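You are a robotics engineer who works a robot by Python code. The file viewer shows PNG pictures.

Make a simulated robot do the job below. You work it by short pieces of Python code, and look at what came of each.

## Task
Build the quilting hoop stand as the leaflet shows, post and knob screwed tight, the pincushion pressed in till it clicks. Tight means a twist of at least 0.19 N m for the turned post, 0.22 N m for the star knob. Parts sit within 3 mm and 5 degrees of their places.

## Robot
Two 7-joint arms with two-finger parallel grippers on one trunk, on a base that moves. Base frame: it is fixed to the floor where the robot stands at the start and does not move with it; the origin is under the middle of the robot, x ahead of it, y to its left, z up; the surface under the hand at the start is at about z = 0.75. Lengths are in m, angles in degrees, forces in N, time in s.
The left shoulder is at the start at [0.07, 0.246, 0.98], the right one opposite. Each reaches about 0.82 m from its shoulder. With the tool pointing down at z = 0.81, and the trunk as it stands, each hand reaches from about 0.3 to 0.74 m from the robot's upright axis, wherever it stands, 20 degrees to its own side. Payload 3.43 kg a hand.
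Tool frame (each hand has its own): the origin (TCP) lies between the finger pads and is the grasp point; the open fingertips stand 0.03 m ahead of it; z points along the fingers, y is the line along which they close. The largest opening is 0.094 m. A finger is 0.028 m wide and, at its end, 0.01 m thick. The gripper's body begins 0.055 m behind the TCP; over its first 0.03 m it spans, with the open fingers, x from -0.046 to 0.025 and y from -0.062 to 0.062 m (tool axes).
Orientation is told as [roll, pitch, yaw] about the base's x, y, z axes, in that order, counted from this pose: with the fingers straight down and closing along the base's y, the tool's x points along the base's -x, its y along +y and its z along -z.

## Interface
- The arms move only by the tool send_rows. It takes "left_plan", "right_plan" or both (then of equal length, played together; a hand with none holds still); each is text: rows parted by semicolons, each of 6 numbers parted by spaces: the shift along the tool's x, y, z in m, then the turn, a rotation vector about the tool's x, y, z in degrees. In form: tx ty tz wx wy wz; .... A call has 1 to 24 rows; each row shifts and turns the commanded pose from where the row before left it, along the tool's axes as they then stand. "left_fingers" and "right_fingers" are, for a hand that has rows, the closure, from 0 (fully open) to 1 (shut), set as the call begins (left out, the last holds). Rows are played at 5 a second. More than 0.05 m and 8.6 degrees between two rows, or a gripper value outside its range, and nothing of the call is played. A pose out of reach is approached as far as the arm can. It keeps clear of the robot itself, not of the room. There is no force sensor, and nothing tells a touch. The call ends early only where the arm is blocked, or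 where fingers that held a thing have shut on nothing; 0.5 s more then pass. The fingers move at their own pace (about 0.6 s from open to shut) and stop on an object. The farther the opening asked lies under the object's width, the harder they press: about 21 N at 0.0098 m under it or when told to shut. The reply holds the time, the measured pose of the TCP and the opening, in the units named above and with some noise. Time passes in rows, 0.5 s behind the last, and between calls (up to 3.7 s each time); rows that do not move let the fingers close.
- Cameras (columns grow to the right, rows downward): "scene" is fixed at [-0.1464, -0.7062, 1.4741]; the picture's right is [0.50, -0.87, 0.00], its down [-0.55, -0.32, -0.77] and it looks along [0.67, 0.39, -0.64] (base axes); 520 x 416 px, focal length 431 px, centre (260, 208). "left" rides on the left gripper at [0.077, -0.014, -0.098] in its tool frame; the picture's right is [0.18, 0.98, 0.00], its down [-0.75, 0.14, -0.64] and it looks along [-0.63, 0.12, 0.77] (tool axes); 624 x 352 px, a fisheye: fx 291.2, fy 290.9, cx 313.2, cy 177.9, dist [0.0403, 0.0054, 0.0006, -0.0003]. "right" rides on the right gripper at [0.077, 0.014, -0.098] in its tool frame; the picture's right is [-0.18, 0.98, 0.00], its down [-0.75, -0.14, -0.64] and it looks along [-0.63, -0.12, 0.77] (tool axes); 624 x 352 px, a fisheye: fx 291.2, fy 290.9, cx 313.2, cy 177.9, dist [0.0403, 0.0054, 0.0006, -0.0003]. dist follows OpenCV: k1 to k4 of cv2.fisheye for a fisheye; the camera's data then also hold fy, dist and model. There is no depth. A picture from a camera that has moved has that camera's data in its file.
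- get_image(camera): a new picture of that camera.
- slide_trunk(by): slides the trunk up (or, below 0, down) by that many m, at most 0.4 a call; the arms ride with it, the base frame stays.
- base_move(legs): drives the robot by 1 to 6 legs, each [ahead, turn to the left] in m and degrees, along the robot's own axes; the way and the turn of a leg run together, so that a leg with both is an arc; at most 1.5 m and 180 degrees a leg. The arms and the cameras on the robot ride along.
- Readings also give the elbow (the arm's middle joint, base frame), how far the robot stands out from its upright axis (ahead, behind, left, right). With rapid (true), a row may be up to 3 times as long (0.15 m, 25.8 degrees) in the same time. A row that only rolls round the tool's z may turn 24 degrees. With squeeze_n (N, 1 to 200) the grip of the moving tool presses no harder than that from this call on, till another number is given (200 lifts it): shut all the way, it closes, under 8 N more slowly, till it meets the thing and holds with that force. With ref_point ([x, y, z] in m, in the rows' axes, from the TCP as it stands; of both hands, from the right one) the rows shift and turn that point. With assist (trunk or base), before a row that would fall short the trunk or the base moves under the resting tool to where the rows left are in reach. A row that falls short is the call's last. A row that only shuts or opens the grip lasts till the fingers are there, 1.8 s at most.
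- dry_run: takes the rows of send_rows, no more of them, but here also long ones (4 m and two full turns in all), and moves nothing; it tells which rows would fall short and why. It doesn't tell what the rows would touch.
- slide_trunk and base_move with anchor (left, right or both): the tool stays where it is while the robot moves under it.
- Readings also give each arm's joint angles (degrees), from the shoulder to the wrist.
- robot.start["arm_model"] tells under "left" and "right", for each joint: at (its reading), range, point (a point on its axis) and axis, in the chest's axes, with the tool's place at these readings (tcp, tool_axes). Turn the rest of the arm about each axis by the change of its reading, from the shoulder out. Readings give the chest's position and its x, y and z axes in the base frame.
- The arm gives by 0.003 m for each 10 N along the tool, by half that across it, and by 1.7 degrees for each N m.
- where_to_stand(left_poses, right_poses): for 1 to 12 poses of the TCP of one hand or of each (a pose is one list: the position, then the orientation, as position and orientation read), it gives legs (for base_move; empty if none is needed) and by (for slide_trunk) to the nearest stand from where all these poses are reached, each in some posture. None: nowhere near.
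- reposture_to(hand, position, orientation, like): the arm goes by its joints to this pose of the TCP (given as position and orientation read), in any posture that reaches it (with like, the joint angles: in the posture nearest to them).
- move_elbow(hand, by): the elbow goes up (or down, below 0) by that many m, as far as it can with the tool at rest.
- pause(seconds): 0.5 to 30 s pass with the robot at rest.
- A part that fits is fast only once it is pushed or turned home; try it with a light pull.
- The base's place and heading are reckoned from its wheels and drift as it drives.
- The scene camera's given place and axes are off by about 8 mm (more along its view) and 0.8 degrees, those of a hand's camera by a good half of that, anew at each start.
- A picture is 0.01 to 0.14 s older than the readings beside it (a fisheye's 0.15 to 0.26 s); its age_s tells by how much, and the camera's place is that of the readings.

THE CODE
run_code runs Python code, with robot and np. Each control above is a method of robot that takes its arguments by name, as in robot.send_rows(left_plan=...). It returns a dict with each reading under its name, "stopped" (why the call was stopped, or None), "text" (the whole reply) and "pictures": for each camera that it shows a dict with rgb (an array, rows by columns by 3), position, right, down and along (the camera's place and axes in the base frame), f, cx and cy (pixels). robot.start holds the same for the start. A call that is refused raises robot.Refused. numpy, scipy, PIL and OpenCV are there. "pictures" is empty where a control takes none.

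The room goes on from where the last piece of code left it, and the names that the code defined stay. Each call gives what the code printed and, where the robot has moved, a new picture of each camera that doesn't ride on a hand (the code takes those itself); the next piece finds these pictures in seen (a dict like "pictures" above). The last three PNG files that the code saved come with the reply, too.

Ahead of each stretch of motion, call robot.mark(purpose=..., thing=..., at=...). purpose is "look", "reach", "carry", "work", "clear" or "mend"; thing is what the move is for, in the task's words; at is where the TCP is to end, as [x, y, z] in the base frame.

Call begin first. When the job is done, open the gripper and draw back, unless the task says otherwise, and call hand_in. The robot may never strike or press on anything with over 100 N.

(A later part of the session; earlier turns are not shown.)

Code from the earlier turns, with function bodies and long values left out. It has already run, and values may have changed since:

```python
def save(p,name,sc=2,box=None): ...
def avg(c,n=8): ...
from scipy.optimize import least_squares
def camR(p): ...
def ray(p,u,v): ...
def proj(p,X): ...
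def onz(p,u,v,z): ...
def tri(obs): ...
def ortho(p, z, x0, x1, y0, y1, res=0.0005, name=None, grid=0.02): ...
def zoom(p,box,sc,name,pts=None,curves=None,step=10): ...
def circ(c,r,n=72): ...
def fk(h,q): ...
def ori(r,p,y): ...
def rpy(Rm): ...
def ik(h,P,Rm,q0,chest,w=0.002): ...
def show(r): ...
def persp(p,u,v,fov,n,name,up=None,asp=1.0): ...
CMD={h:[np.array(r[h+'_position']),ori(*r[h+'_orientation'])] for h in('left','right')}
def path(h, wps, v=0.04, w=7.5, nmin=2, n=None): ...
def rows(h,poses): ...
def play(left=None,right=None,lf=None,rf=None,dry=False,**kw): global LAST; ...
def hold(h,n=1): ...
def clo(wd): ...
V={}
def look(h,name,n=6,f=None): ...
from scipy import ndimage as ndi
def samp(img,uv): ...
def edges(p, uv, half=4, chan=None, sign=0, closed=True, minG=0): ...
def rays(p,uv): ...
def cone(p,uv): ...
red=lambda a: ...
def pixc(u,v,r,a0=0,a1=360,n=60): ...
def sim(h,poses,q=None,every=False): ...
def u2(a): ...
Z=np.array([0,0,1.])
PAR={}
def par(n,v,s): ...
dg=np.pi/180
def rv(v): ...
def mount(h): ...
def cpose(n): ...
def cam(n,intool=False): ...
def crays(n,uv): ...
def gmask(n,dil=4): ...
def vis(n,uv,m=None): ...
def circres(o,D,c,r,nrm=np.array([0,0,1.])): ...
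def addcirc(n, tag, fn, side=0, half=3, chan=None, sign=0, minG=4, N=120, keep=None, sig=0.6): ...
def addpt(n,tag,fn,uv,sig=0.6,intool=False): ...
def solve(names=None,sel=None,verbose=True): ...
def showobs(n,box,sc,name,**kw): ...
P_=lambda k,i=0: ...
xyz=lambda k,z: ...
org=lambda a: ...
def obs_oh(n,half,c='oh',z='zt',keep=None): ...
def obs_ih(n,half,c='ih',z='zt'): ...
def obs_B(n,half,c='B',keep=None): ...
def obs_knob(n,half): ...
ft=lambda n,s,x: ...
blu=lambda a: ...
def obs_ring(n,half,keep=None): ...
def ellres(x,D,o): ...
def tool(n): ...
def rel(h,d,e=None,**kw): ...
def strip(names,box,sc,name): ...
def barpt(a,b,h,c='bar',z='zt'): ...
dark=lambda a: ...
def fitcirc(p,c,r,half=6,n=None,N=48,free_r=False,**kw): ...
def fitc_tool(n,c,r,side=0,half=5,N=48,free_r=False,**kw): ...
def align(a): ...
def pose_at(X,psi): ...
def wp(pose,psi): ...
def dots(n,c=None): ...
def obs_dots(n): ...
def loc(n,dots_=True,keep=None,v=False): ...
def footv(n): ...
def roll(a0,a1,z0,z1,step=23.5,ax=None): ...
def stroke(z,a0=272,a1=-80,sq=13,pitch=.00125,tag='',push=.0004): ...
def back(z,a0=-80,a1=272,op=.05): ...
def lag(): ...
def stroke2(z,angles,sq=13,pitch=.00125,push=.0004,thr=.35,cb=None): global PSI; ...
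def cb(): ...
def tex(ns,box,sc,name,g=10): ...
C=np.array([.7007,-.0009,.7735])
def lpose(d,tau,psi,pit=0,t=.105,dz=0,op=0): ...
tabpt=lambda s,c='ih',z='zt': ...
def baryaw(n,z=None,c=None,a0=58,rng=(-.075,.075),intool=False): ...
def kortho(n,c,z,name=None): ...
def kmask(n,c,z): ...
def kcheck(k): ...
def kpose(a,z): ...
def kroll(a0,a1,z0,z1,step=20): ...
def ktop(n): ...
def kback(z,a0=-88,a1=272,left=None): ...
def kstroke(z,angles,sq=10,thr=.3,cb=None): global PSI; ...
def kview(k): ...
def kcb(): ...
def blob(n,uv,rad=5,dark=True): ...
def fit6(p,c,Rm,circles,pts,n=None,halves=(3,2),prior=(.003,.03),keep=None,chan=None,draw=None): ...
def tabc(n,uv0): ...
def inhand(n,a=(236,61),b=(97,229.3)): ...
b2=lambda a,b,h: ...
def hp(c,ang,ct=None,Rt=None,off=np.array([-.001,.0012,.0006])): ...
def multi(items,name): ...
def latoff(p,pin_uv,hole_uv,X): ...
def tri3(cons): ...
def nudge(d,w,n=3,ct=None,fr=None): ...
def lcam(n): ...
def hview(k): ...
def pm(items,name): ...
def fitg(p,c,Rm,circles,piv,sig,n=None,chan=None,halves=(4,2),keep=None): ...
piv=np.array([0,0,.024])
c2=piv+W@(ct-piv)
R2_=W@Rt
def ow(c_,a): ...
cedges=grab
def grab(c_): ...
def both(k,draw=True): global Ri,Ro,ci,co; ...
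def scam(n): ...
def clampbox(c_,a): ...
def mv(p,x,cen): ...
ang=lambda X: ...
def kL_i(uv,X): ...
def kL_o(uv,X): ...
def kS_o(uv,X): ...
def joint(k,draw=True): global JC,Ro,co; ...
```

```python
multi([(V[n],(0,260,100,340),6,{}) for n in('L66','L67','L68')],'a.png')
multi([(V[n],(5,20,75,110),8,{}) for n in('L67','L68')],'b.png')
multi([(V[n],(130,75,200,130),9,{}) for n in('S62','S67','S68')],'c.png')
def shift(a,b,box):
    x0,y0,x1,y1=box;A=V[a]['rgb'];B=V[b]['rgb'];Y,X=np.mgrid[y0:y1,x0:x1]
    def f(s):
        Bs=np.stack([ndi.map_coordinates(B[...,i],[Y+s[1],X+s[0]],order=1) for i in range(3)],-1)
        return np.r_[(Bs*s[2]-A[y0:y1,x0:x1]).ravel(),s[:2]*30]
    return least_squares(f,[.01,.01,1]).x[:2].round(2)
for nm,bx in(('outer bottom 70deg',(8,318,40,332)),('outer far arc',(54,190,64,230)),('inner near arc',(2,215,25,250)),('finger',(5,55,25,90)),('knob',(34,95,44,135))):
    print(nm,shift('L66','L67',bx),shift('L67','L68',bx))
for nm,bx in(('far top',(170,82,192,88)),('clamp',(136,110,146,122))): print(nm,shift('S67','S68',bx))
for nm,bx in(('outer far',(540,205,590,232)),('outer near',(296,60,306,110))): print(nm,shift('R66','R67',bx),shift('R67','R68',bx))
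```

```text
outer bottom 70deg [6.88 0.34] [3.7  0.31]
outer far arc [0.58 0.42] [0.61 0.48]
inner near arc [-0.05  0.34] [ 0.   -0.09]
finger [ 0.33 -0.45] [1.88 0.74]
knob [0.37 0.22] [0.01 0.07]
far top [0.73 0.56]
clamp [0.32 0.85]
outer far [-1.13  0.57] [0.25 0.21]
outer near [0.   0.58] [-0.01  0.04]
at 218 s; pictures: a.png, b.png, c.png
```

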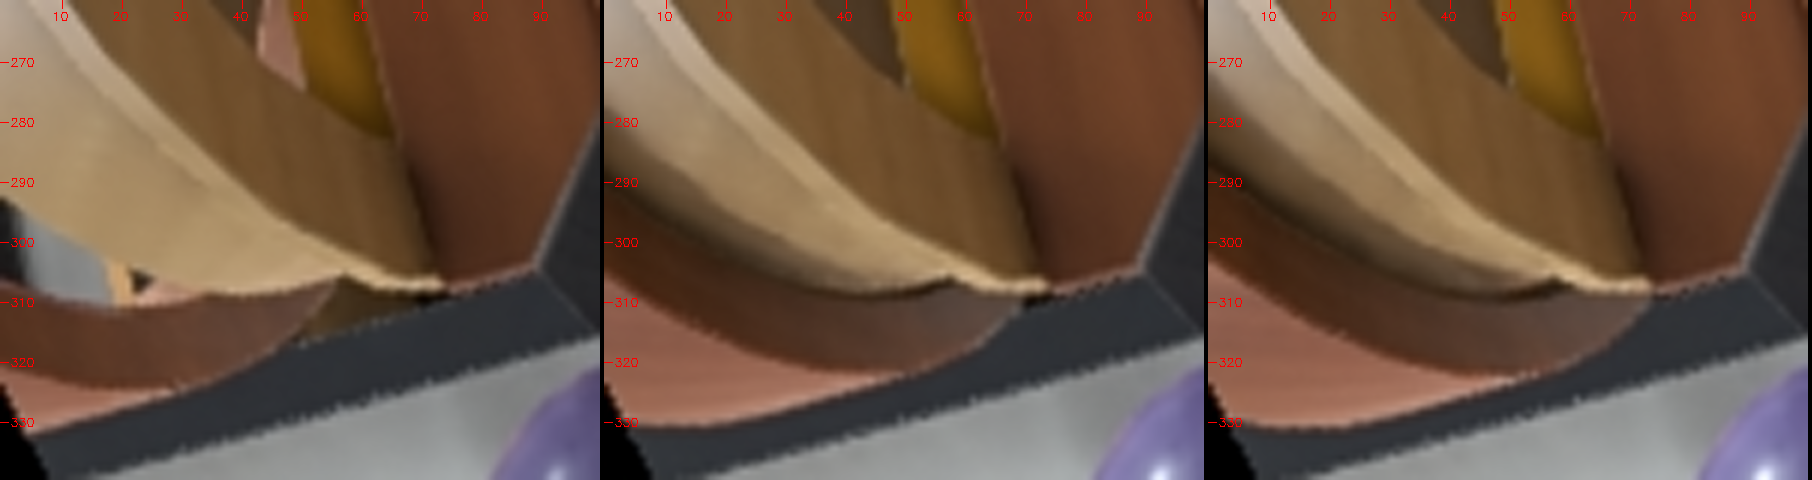

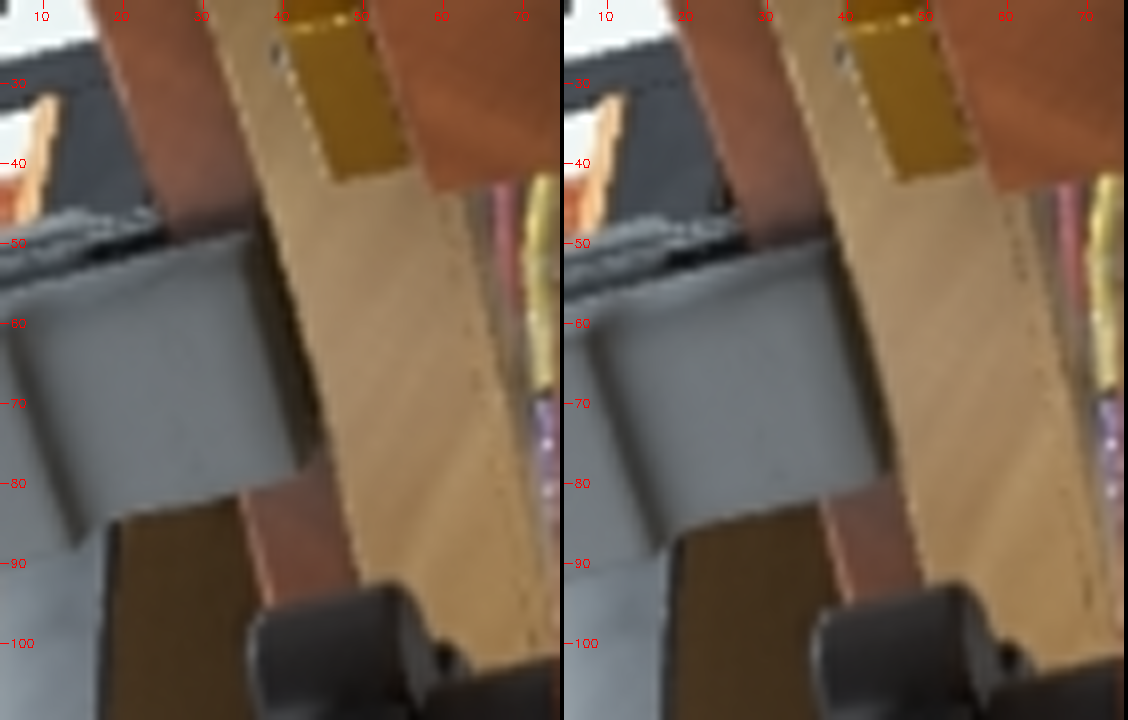

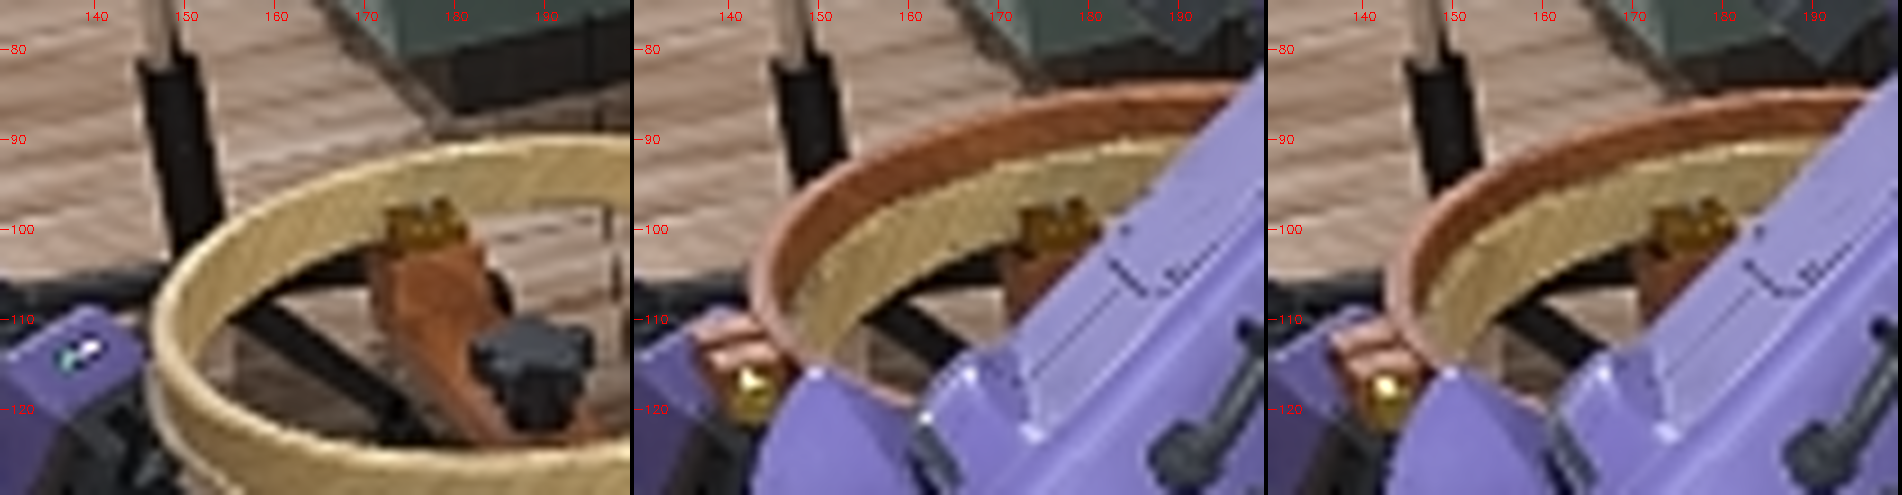

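```python
robot.mark(purpose='clear',thing='outer hoop',at=[0.69,-0.118,0.975])
play(right=rel('right',[0,0,.002],n=1),rf=clo(0.03))
look('right','R69',f='r.png');look('left','L69',f='l.png');look('scene','S69',f='/tmp/s.bmp')
multi([(V[n],(130,75,200,135),9,{}) for n in('S62','S68','S69')],'c.png')
```

```text
right n 1 t 218.9 [0.6916, -0.1186, 0.9737] [0.9, 0.5, -5.8] open 0.0295 err mm [ 1.3 -0.1 -0.3] [ 0.3 -0.1  0.3] q [136.0, 29.3, 51.8, 101.2, -25.7, -87.8, 84.2] el [0.4763, -0.3706, 1.2425]
at 219 s; pictures: scene, r.png, l.png, c.png
```

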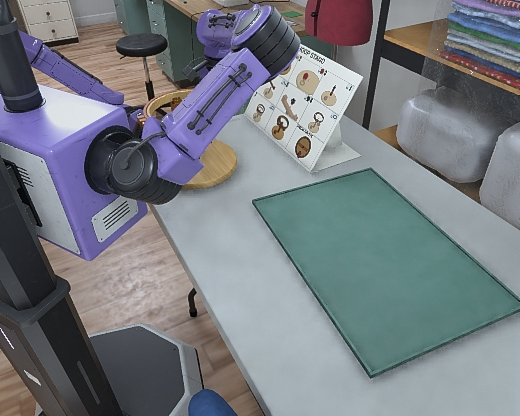

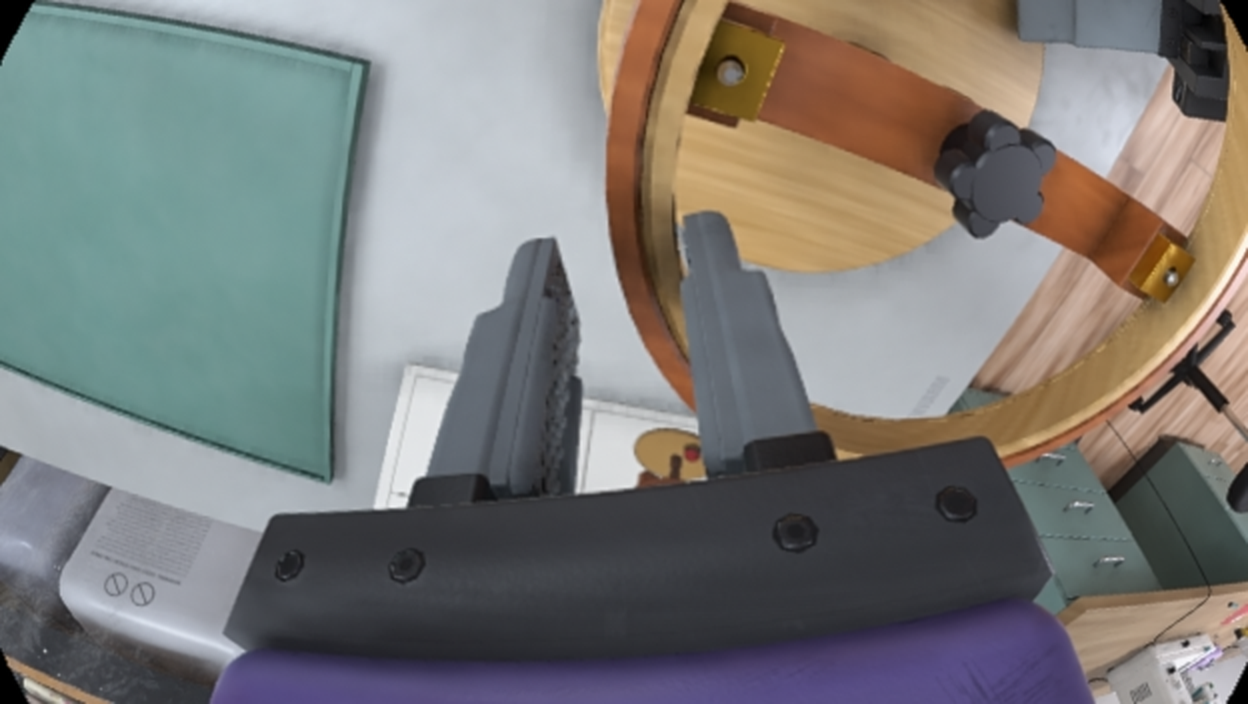

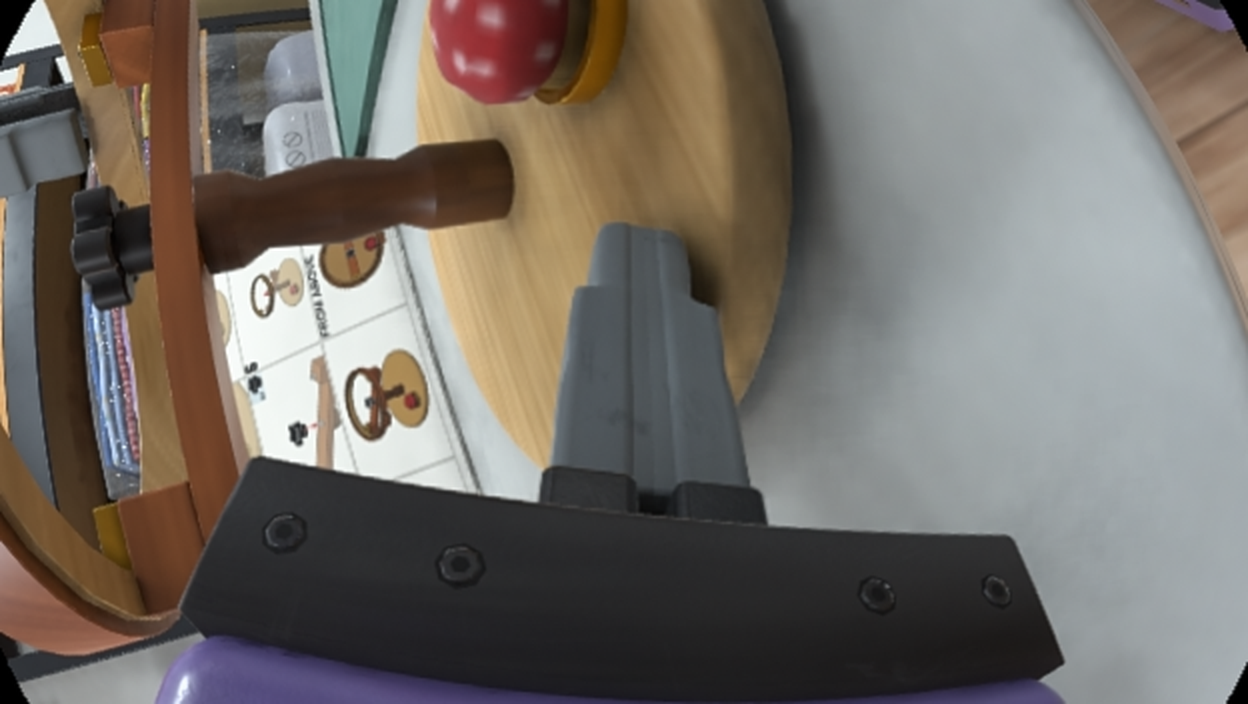

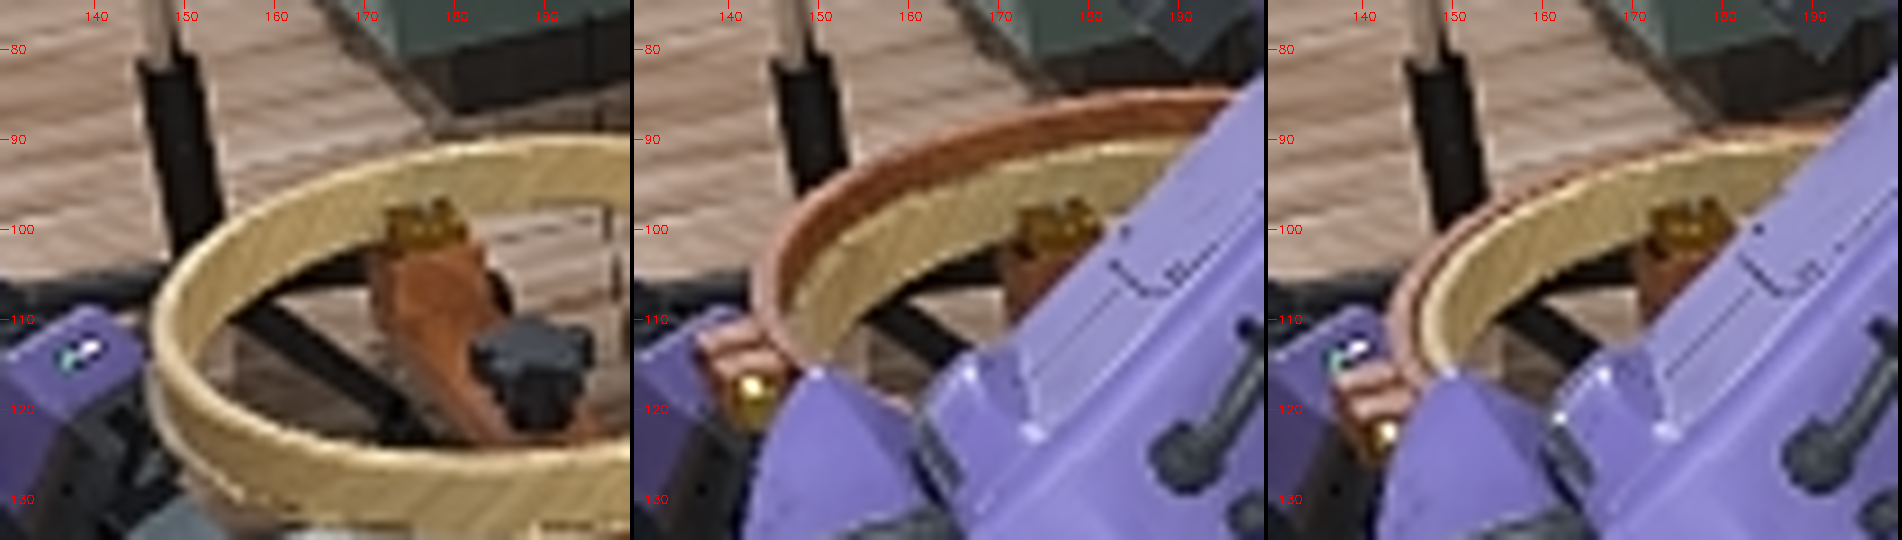

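```python
robot.mark(purpose='clear',thing='quilting hoop stand',at=[0.56,-0.21,1.09])
PR_=path('right',[(CMD['right'][0]+[-.003,-.003,.035],(0,0,-6)),([.56,-.21,1.09],(0,0,-3))],n=8)
PL_=rel('left',[0,.075,.058],n=8)
sim('right',PR_);sim('left',PL_)
play(left=PL_,right=PR_,dry=True)
play(left=PL_,right=PR_)
look('right','R70',f='r.png');look('left','L70',f='l.png');look('scene','S70',f='/tmp/s.bmp')
```

```text
end [ 167.   53.   48.  122.   -6. -113.   93.] 0.0 [ 0.3435 -0.464   1.2428]
end [132.  50.  17. 105.  25. -56. -13.] 0.0 [0.4434 0.462  1.1666]
8 every row is in reach
left n 8 t 221.2 [0.6826, 0.1996, 0.853] [-56.9, -0.1, -0.1] open 0.0001 err mm [0.1 2.4 0.8] [ 0.1 -0.1 -0.1] q [131.8, 50.1, 17.0, 104.6, 24.8, -56.0, -12.7] el [0.4427, 0.4595, 1.1667]
right n 8 t 221.2 [0.5605, -0.2108, 1.0893] [0.1, 0.1, -3.2] open 0.0295 err mm [ 0.5 -0.8 -0.7] [ 0.1  0.1 -0.2] q [154.9, 57.8, 60.9, 121.7, -6.9, -121.3, 102.9] el [0.3657, -0.4789, 1.2144]
at 221 s; pictures: scene, r.png, l.png
```

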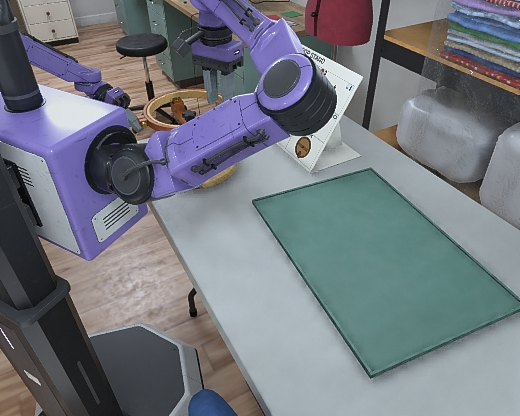

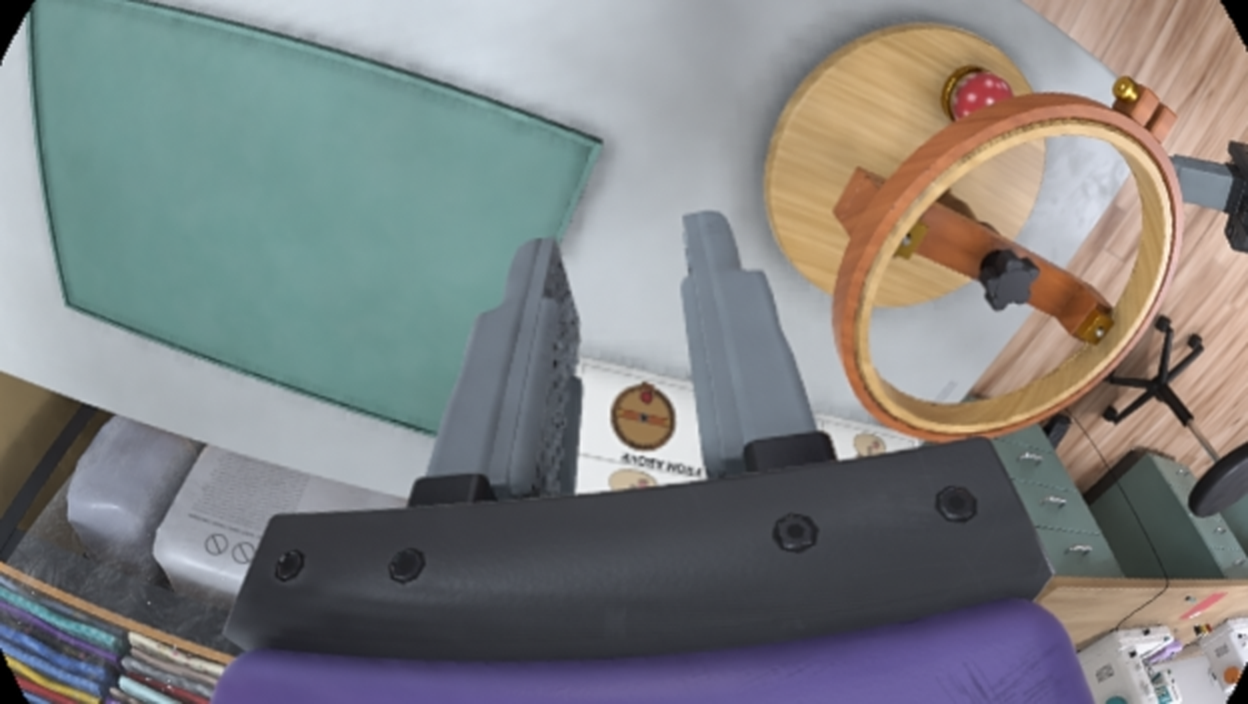

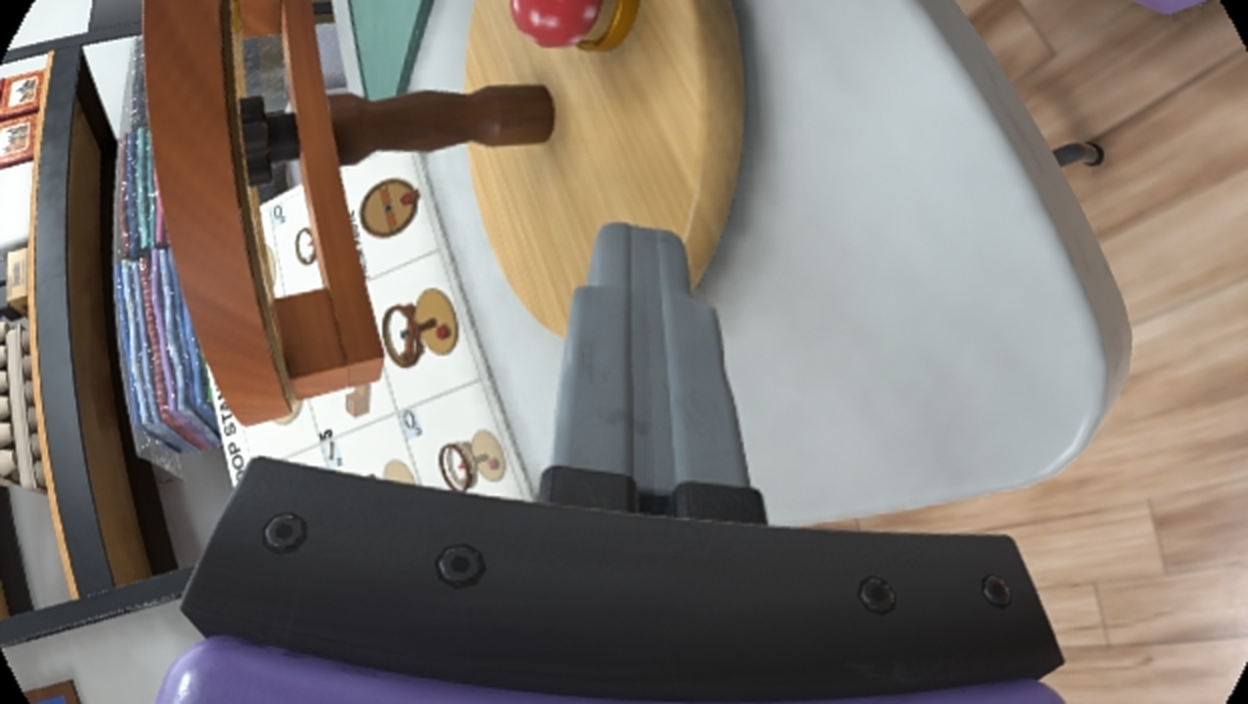

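```python
p=cam('R70');c0=np.array([.7003,-.002,.919])
ci,Ri=fitg(p,c0,np.eye(3),[(.022,.1035,1,0),(0,.1035,-1,0),(.0216,.1200,-1,0)],c0,[.003]*3+[.003,.003,1e-5],'R70',None,halves=(3,1.5))
print(ci,Ri[:2,2]/dg, 'ring',PAR['ring'],np.degrees(np.arctan2(*(PAR['ring'][:2]-C[:2])[::-1])))
line=lambda a,b:a+(b-a)*np.linspace(0,1,60)[:,None]
cv=[clampbox(ci+Z*.003,148.1),line(ci+Z*.012-.091*u2(58.1),ci+Z*.012+.091*u2(58.1)),circ(C,PAR['Bd'][2],150),circ(np.r_[PAR['ring'][:2],C[2]],.025,50)]
zoom(p,(370,0,610,230),5,'r.png',curves=cv,step=20)
ortho(p,ci[2]+.021,.55,.84,-.14,.14,res=.0003,name='o.png')
persp(cam('L70'),170,90,75,1100,'l.png')
```

```text
fitg [147, 240, 200] 0.22 [-1.2  -0.19  0.08] [ 0.41  0.18 -0.  ]
[ 0.6991 -0.0022  0.9191] [ 0.175  -0.4089] ring [0.6314 0.0422] 148.09919945087717
at 221 s; pictures: r.png, o.png, l.png
```

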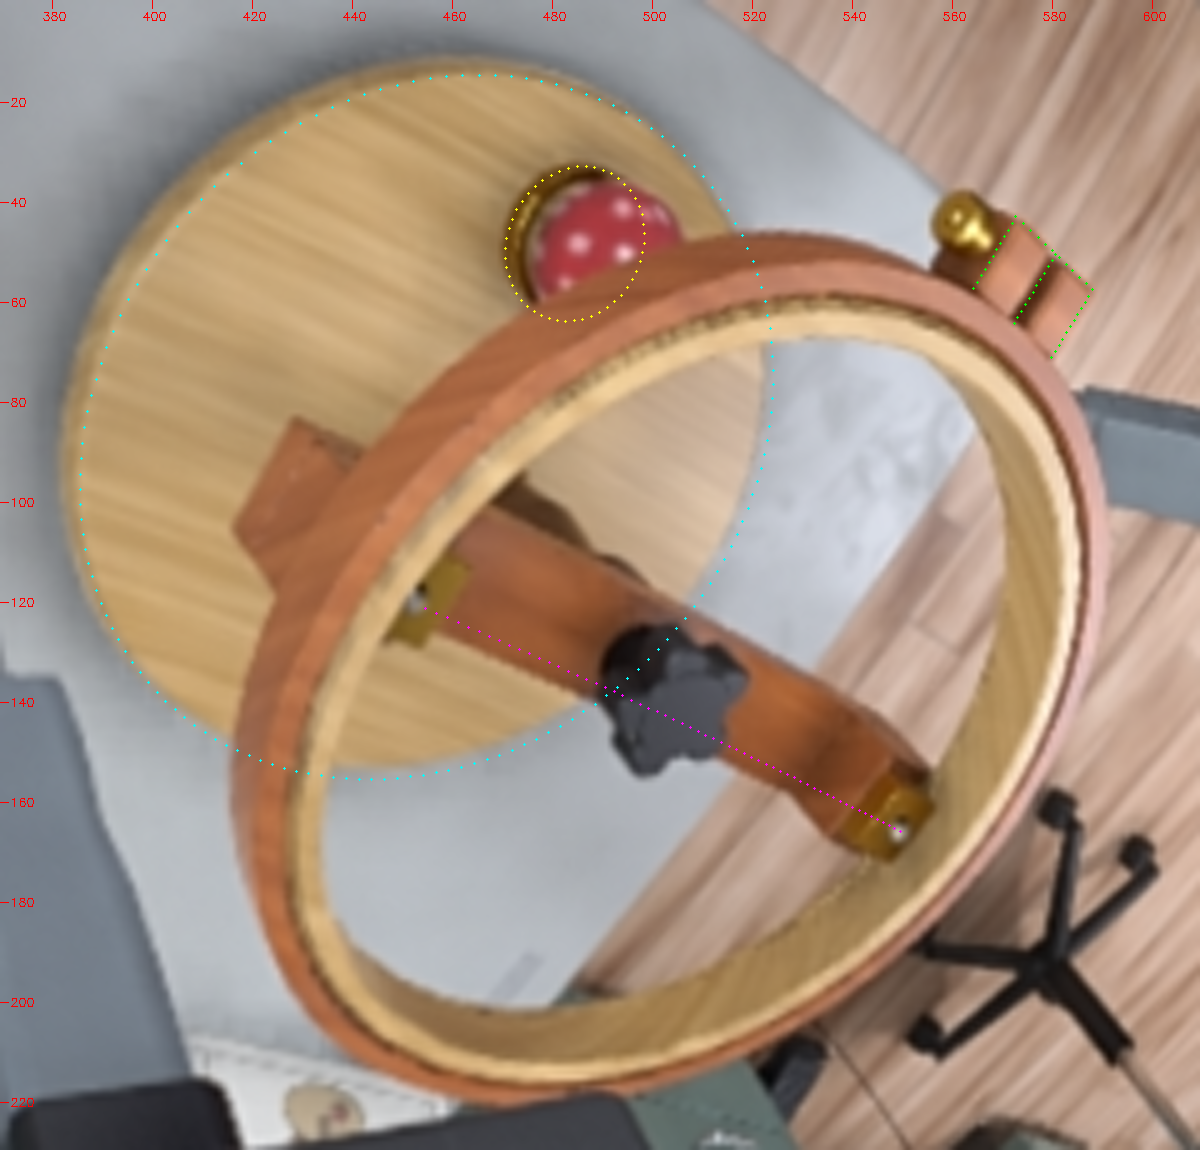

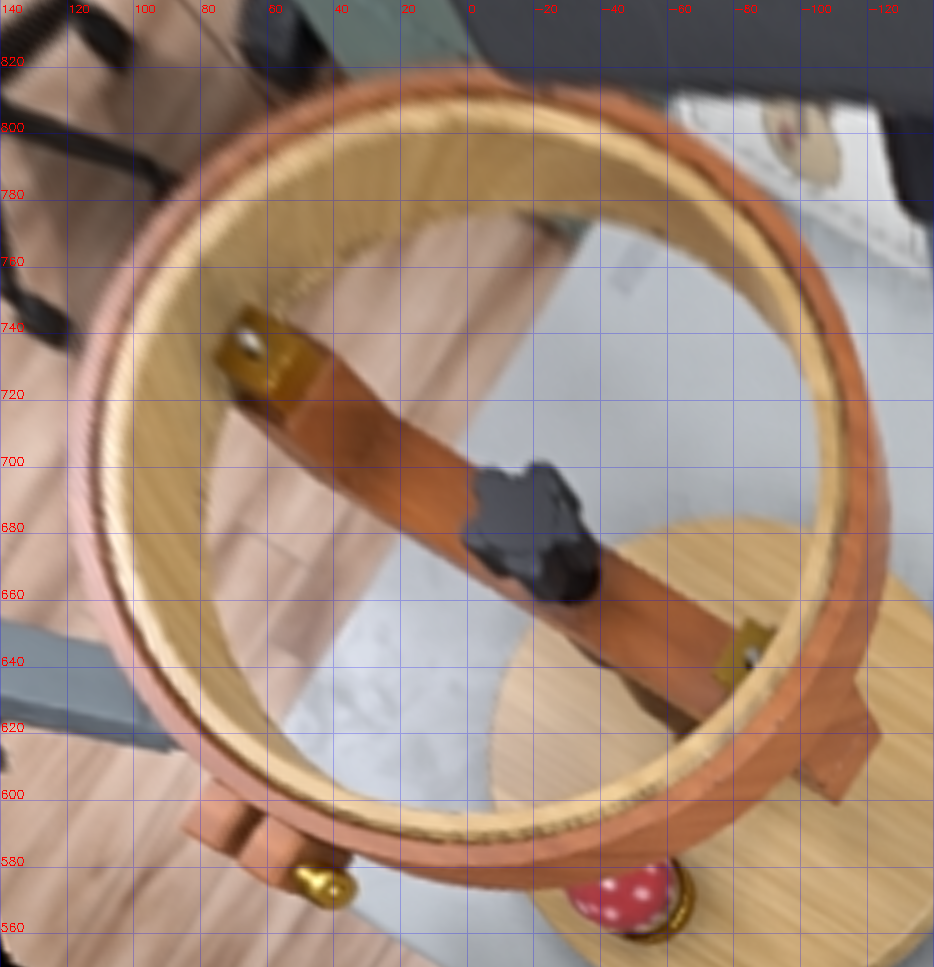

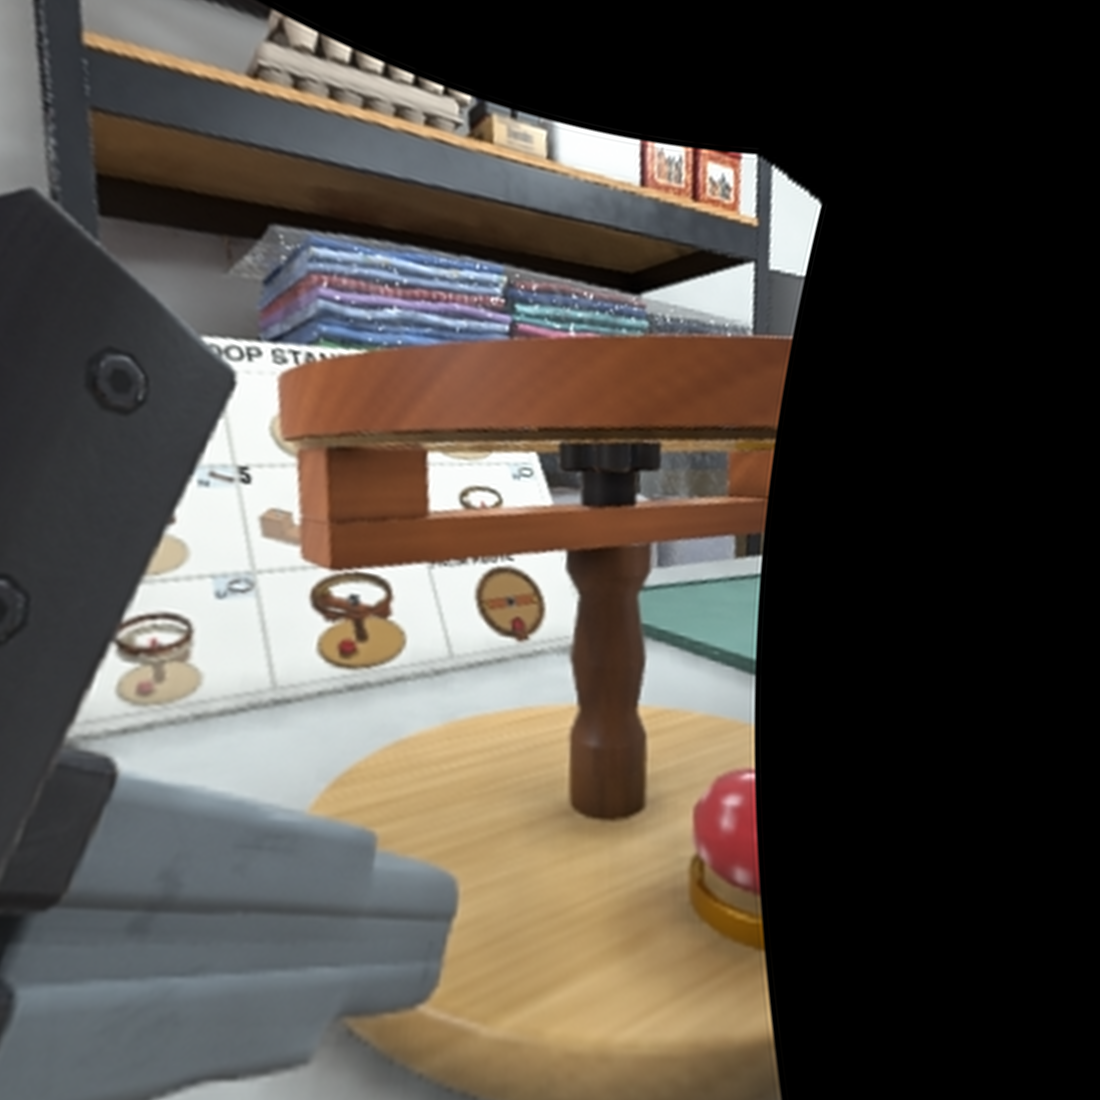

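```python
robot.mark(purpose='clear',thing='quilting hoop stand',at=[0.66,0.26,0.89])
play(left=rel('left',[-.02,.06,.035],n=4),right=rel('right',[0,-.06,0],n=4),lf=0.0,rf=0.0)
look('right','R71',f='r.png');look('left','L71',f='l.png')
```

```text
left n 4 t 222.6 [0.663, 0.2561, 0.8873] [-56.9, -0.1, 0.0] open 0.0942 err mm [ 0.5 -1.1  0.1] [ 0.1 -0.1  0. ] q [147.0, 56.4, 4.9, 106.0, 21.9, -66.1, -6.5] el [0.3953, 0.4878, 1.1805]
right n 4 t 222.6 [0.5607, -0.2709, 1.0914] [0.2, 0.2, -3.2] open 0.0942 err mm [ 0.7 -0.9  1.4] [ 0.2  0.2 -0.2] q [155.9, 68.4, 59.7, 121.7, -4.2, -134.0, 105.0] el [0.3485, -0.5046, 1.1722]
at 223 s; pictures: scene, r.png, l.png
```

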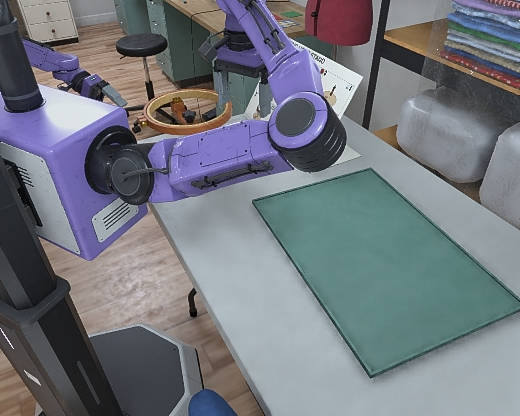

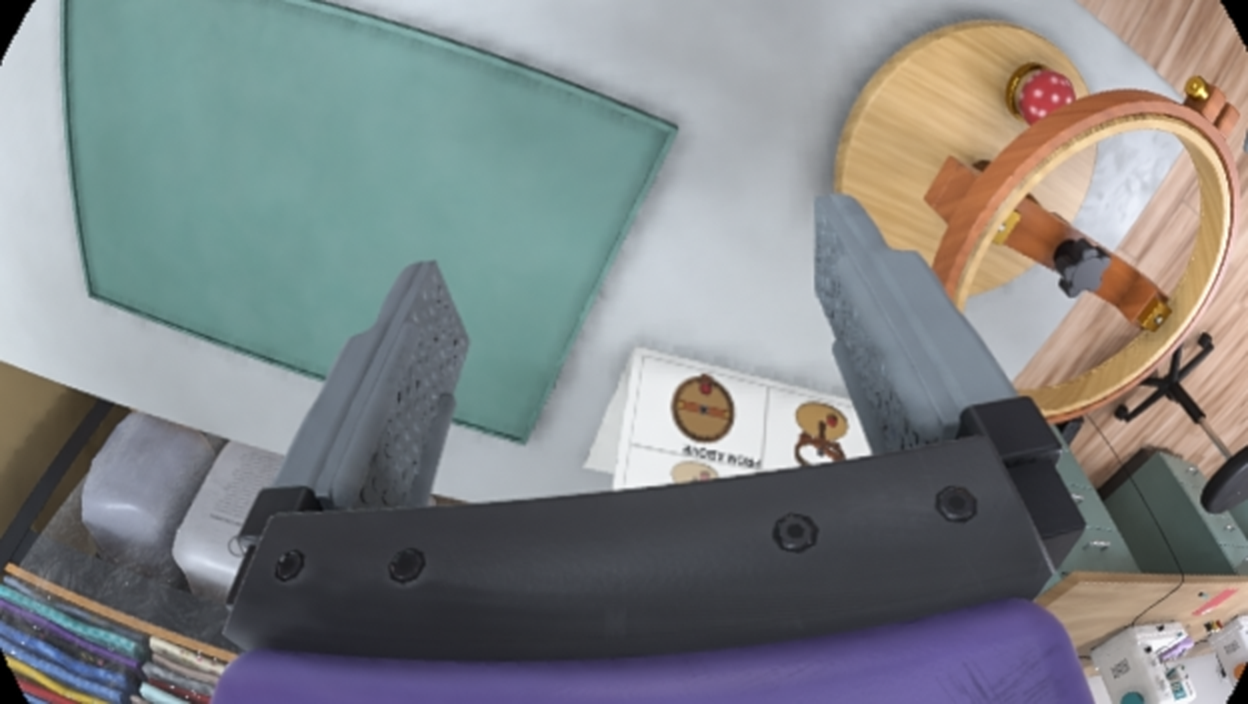

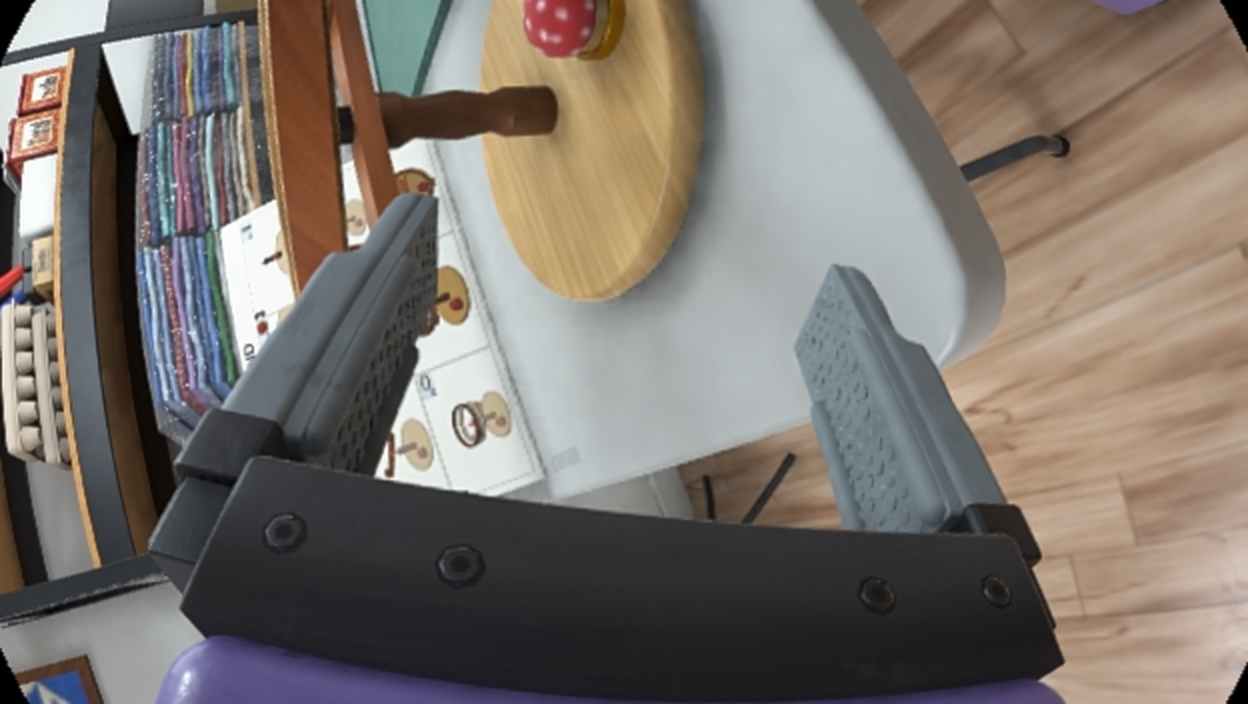

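Request:
hand_in()

```text
Handed in.
```

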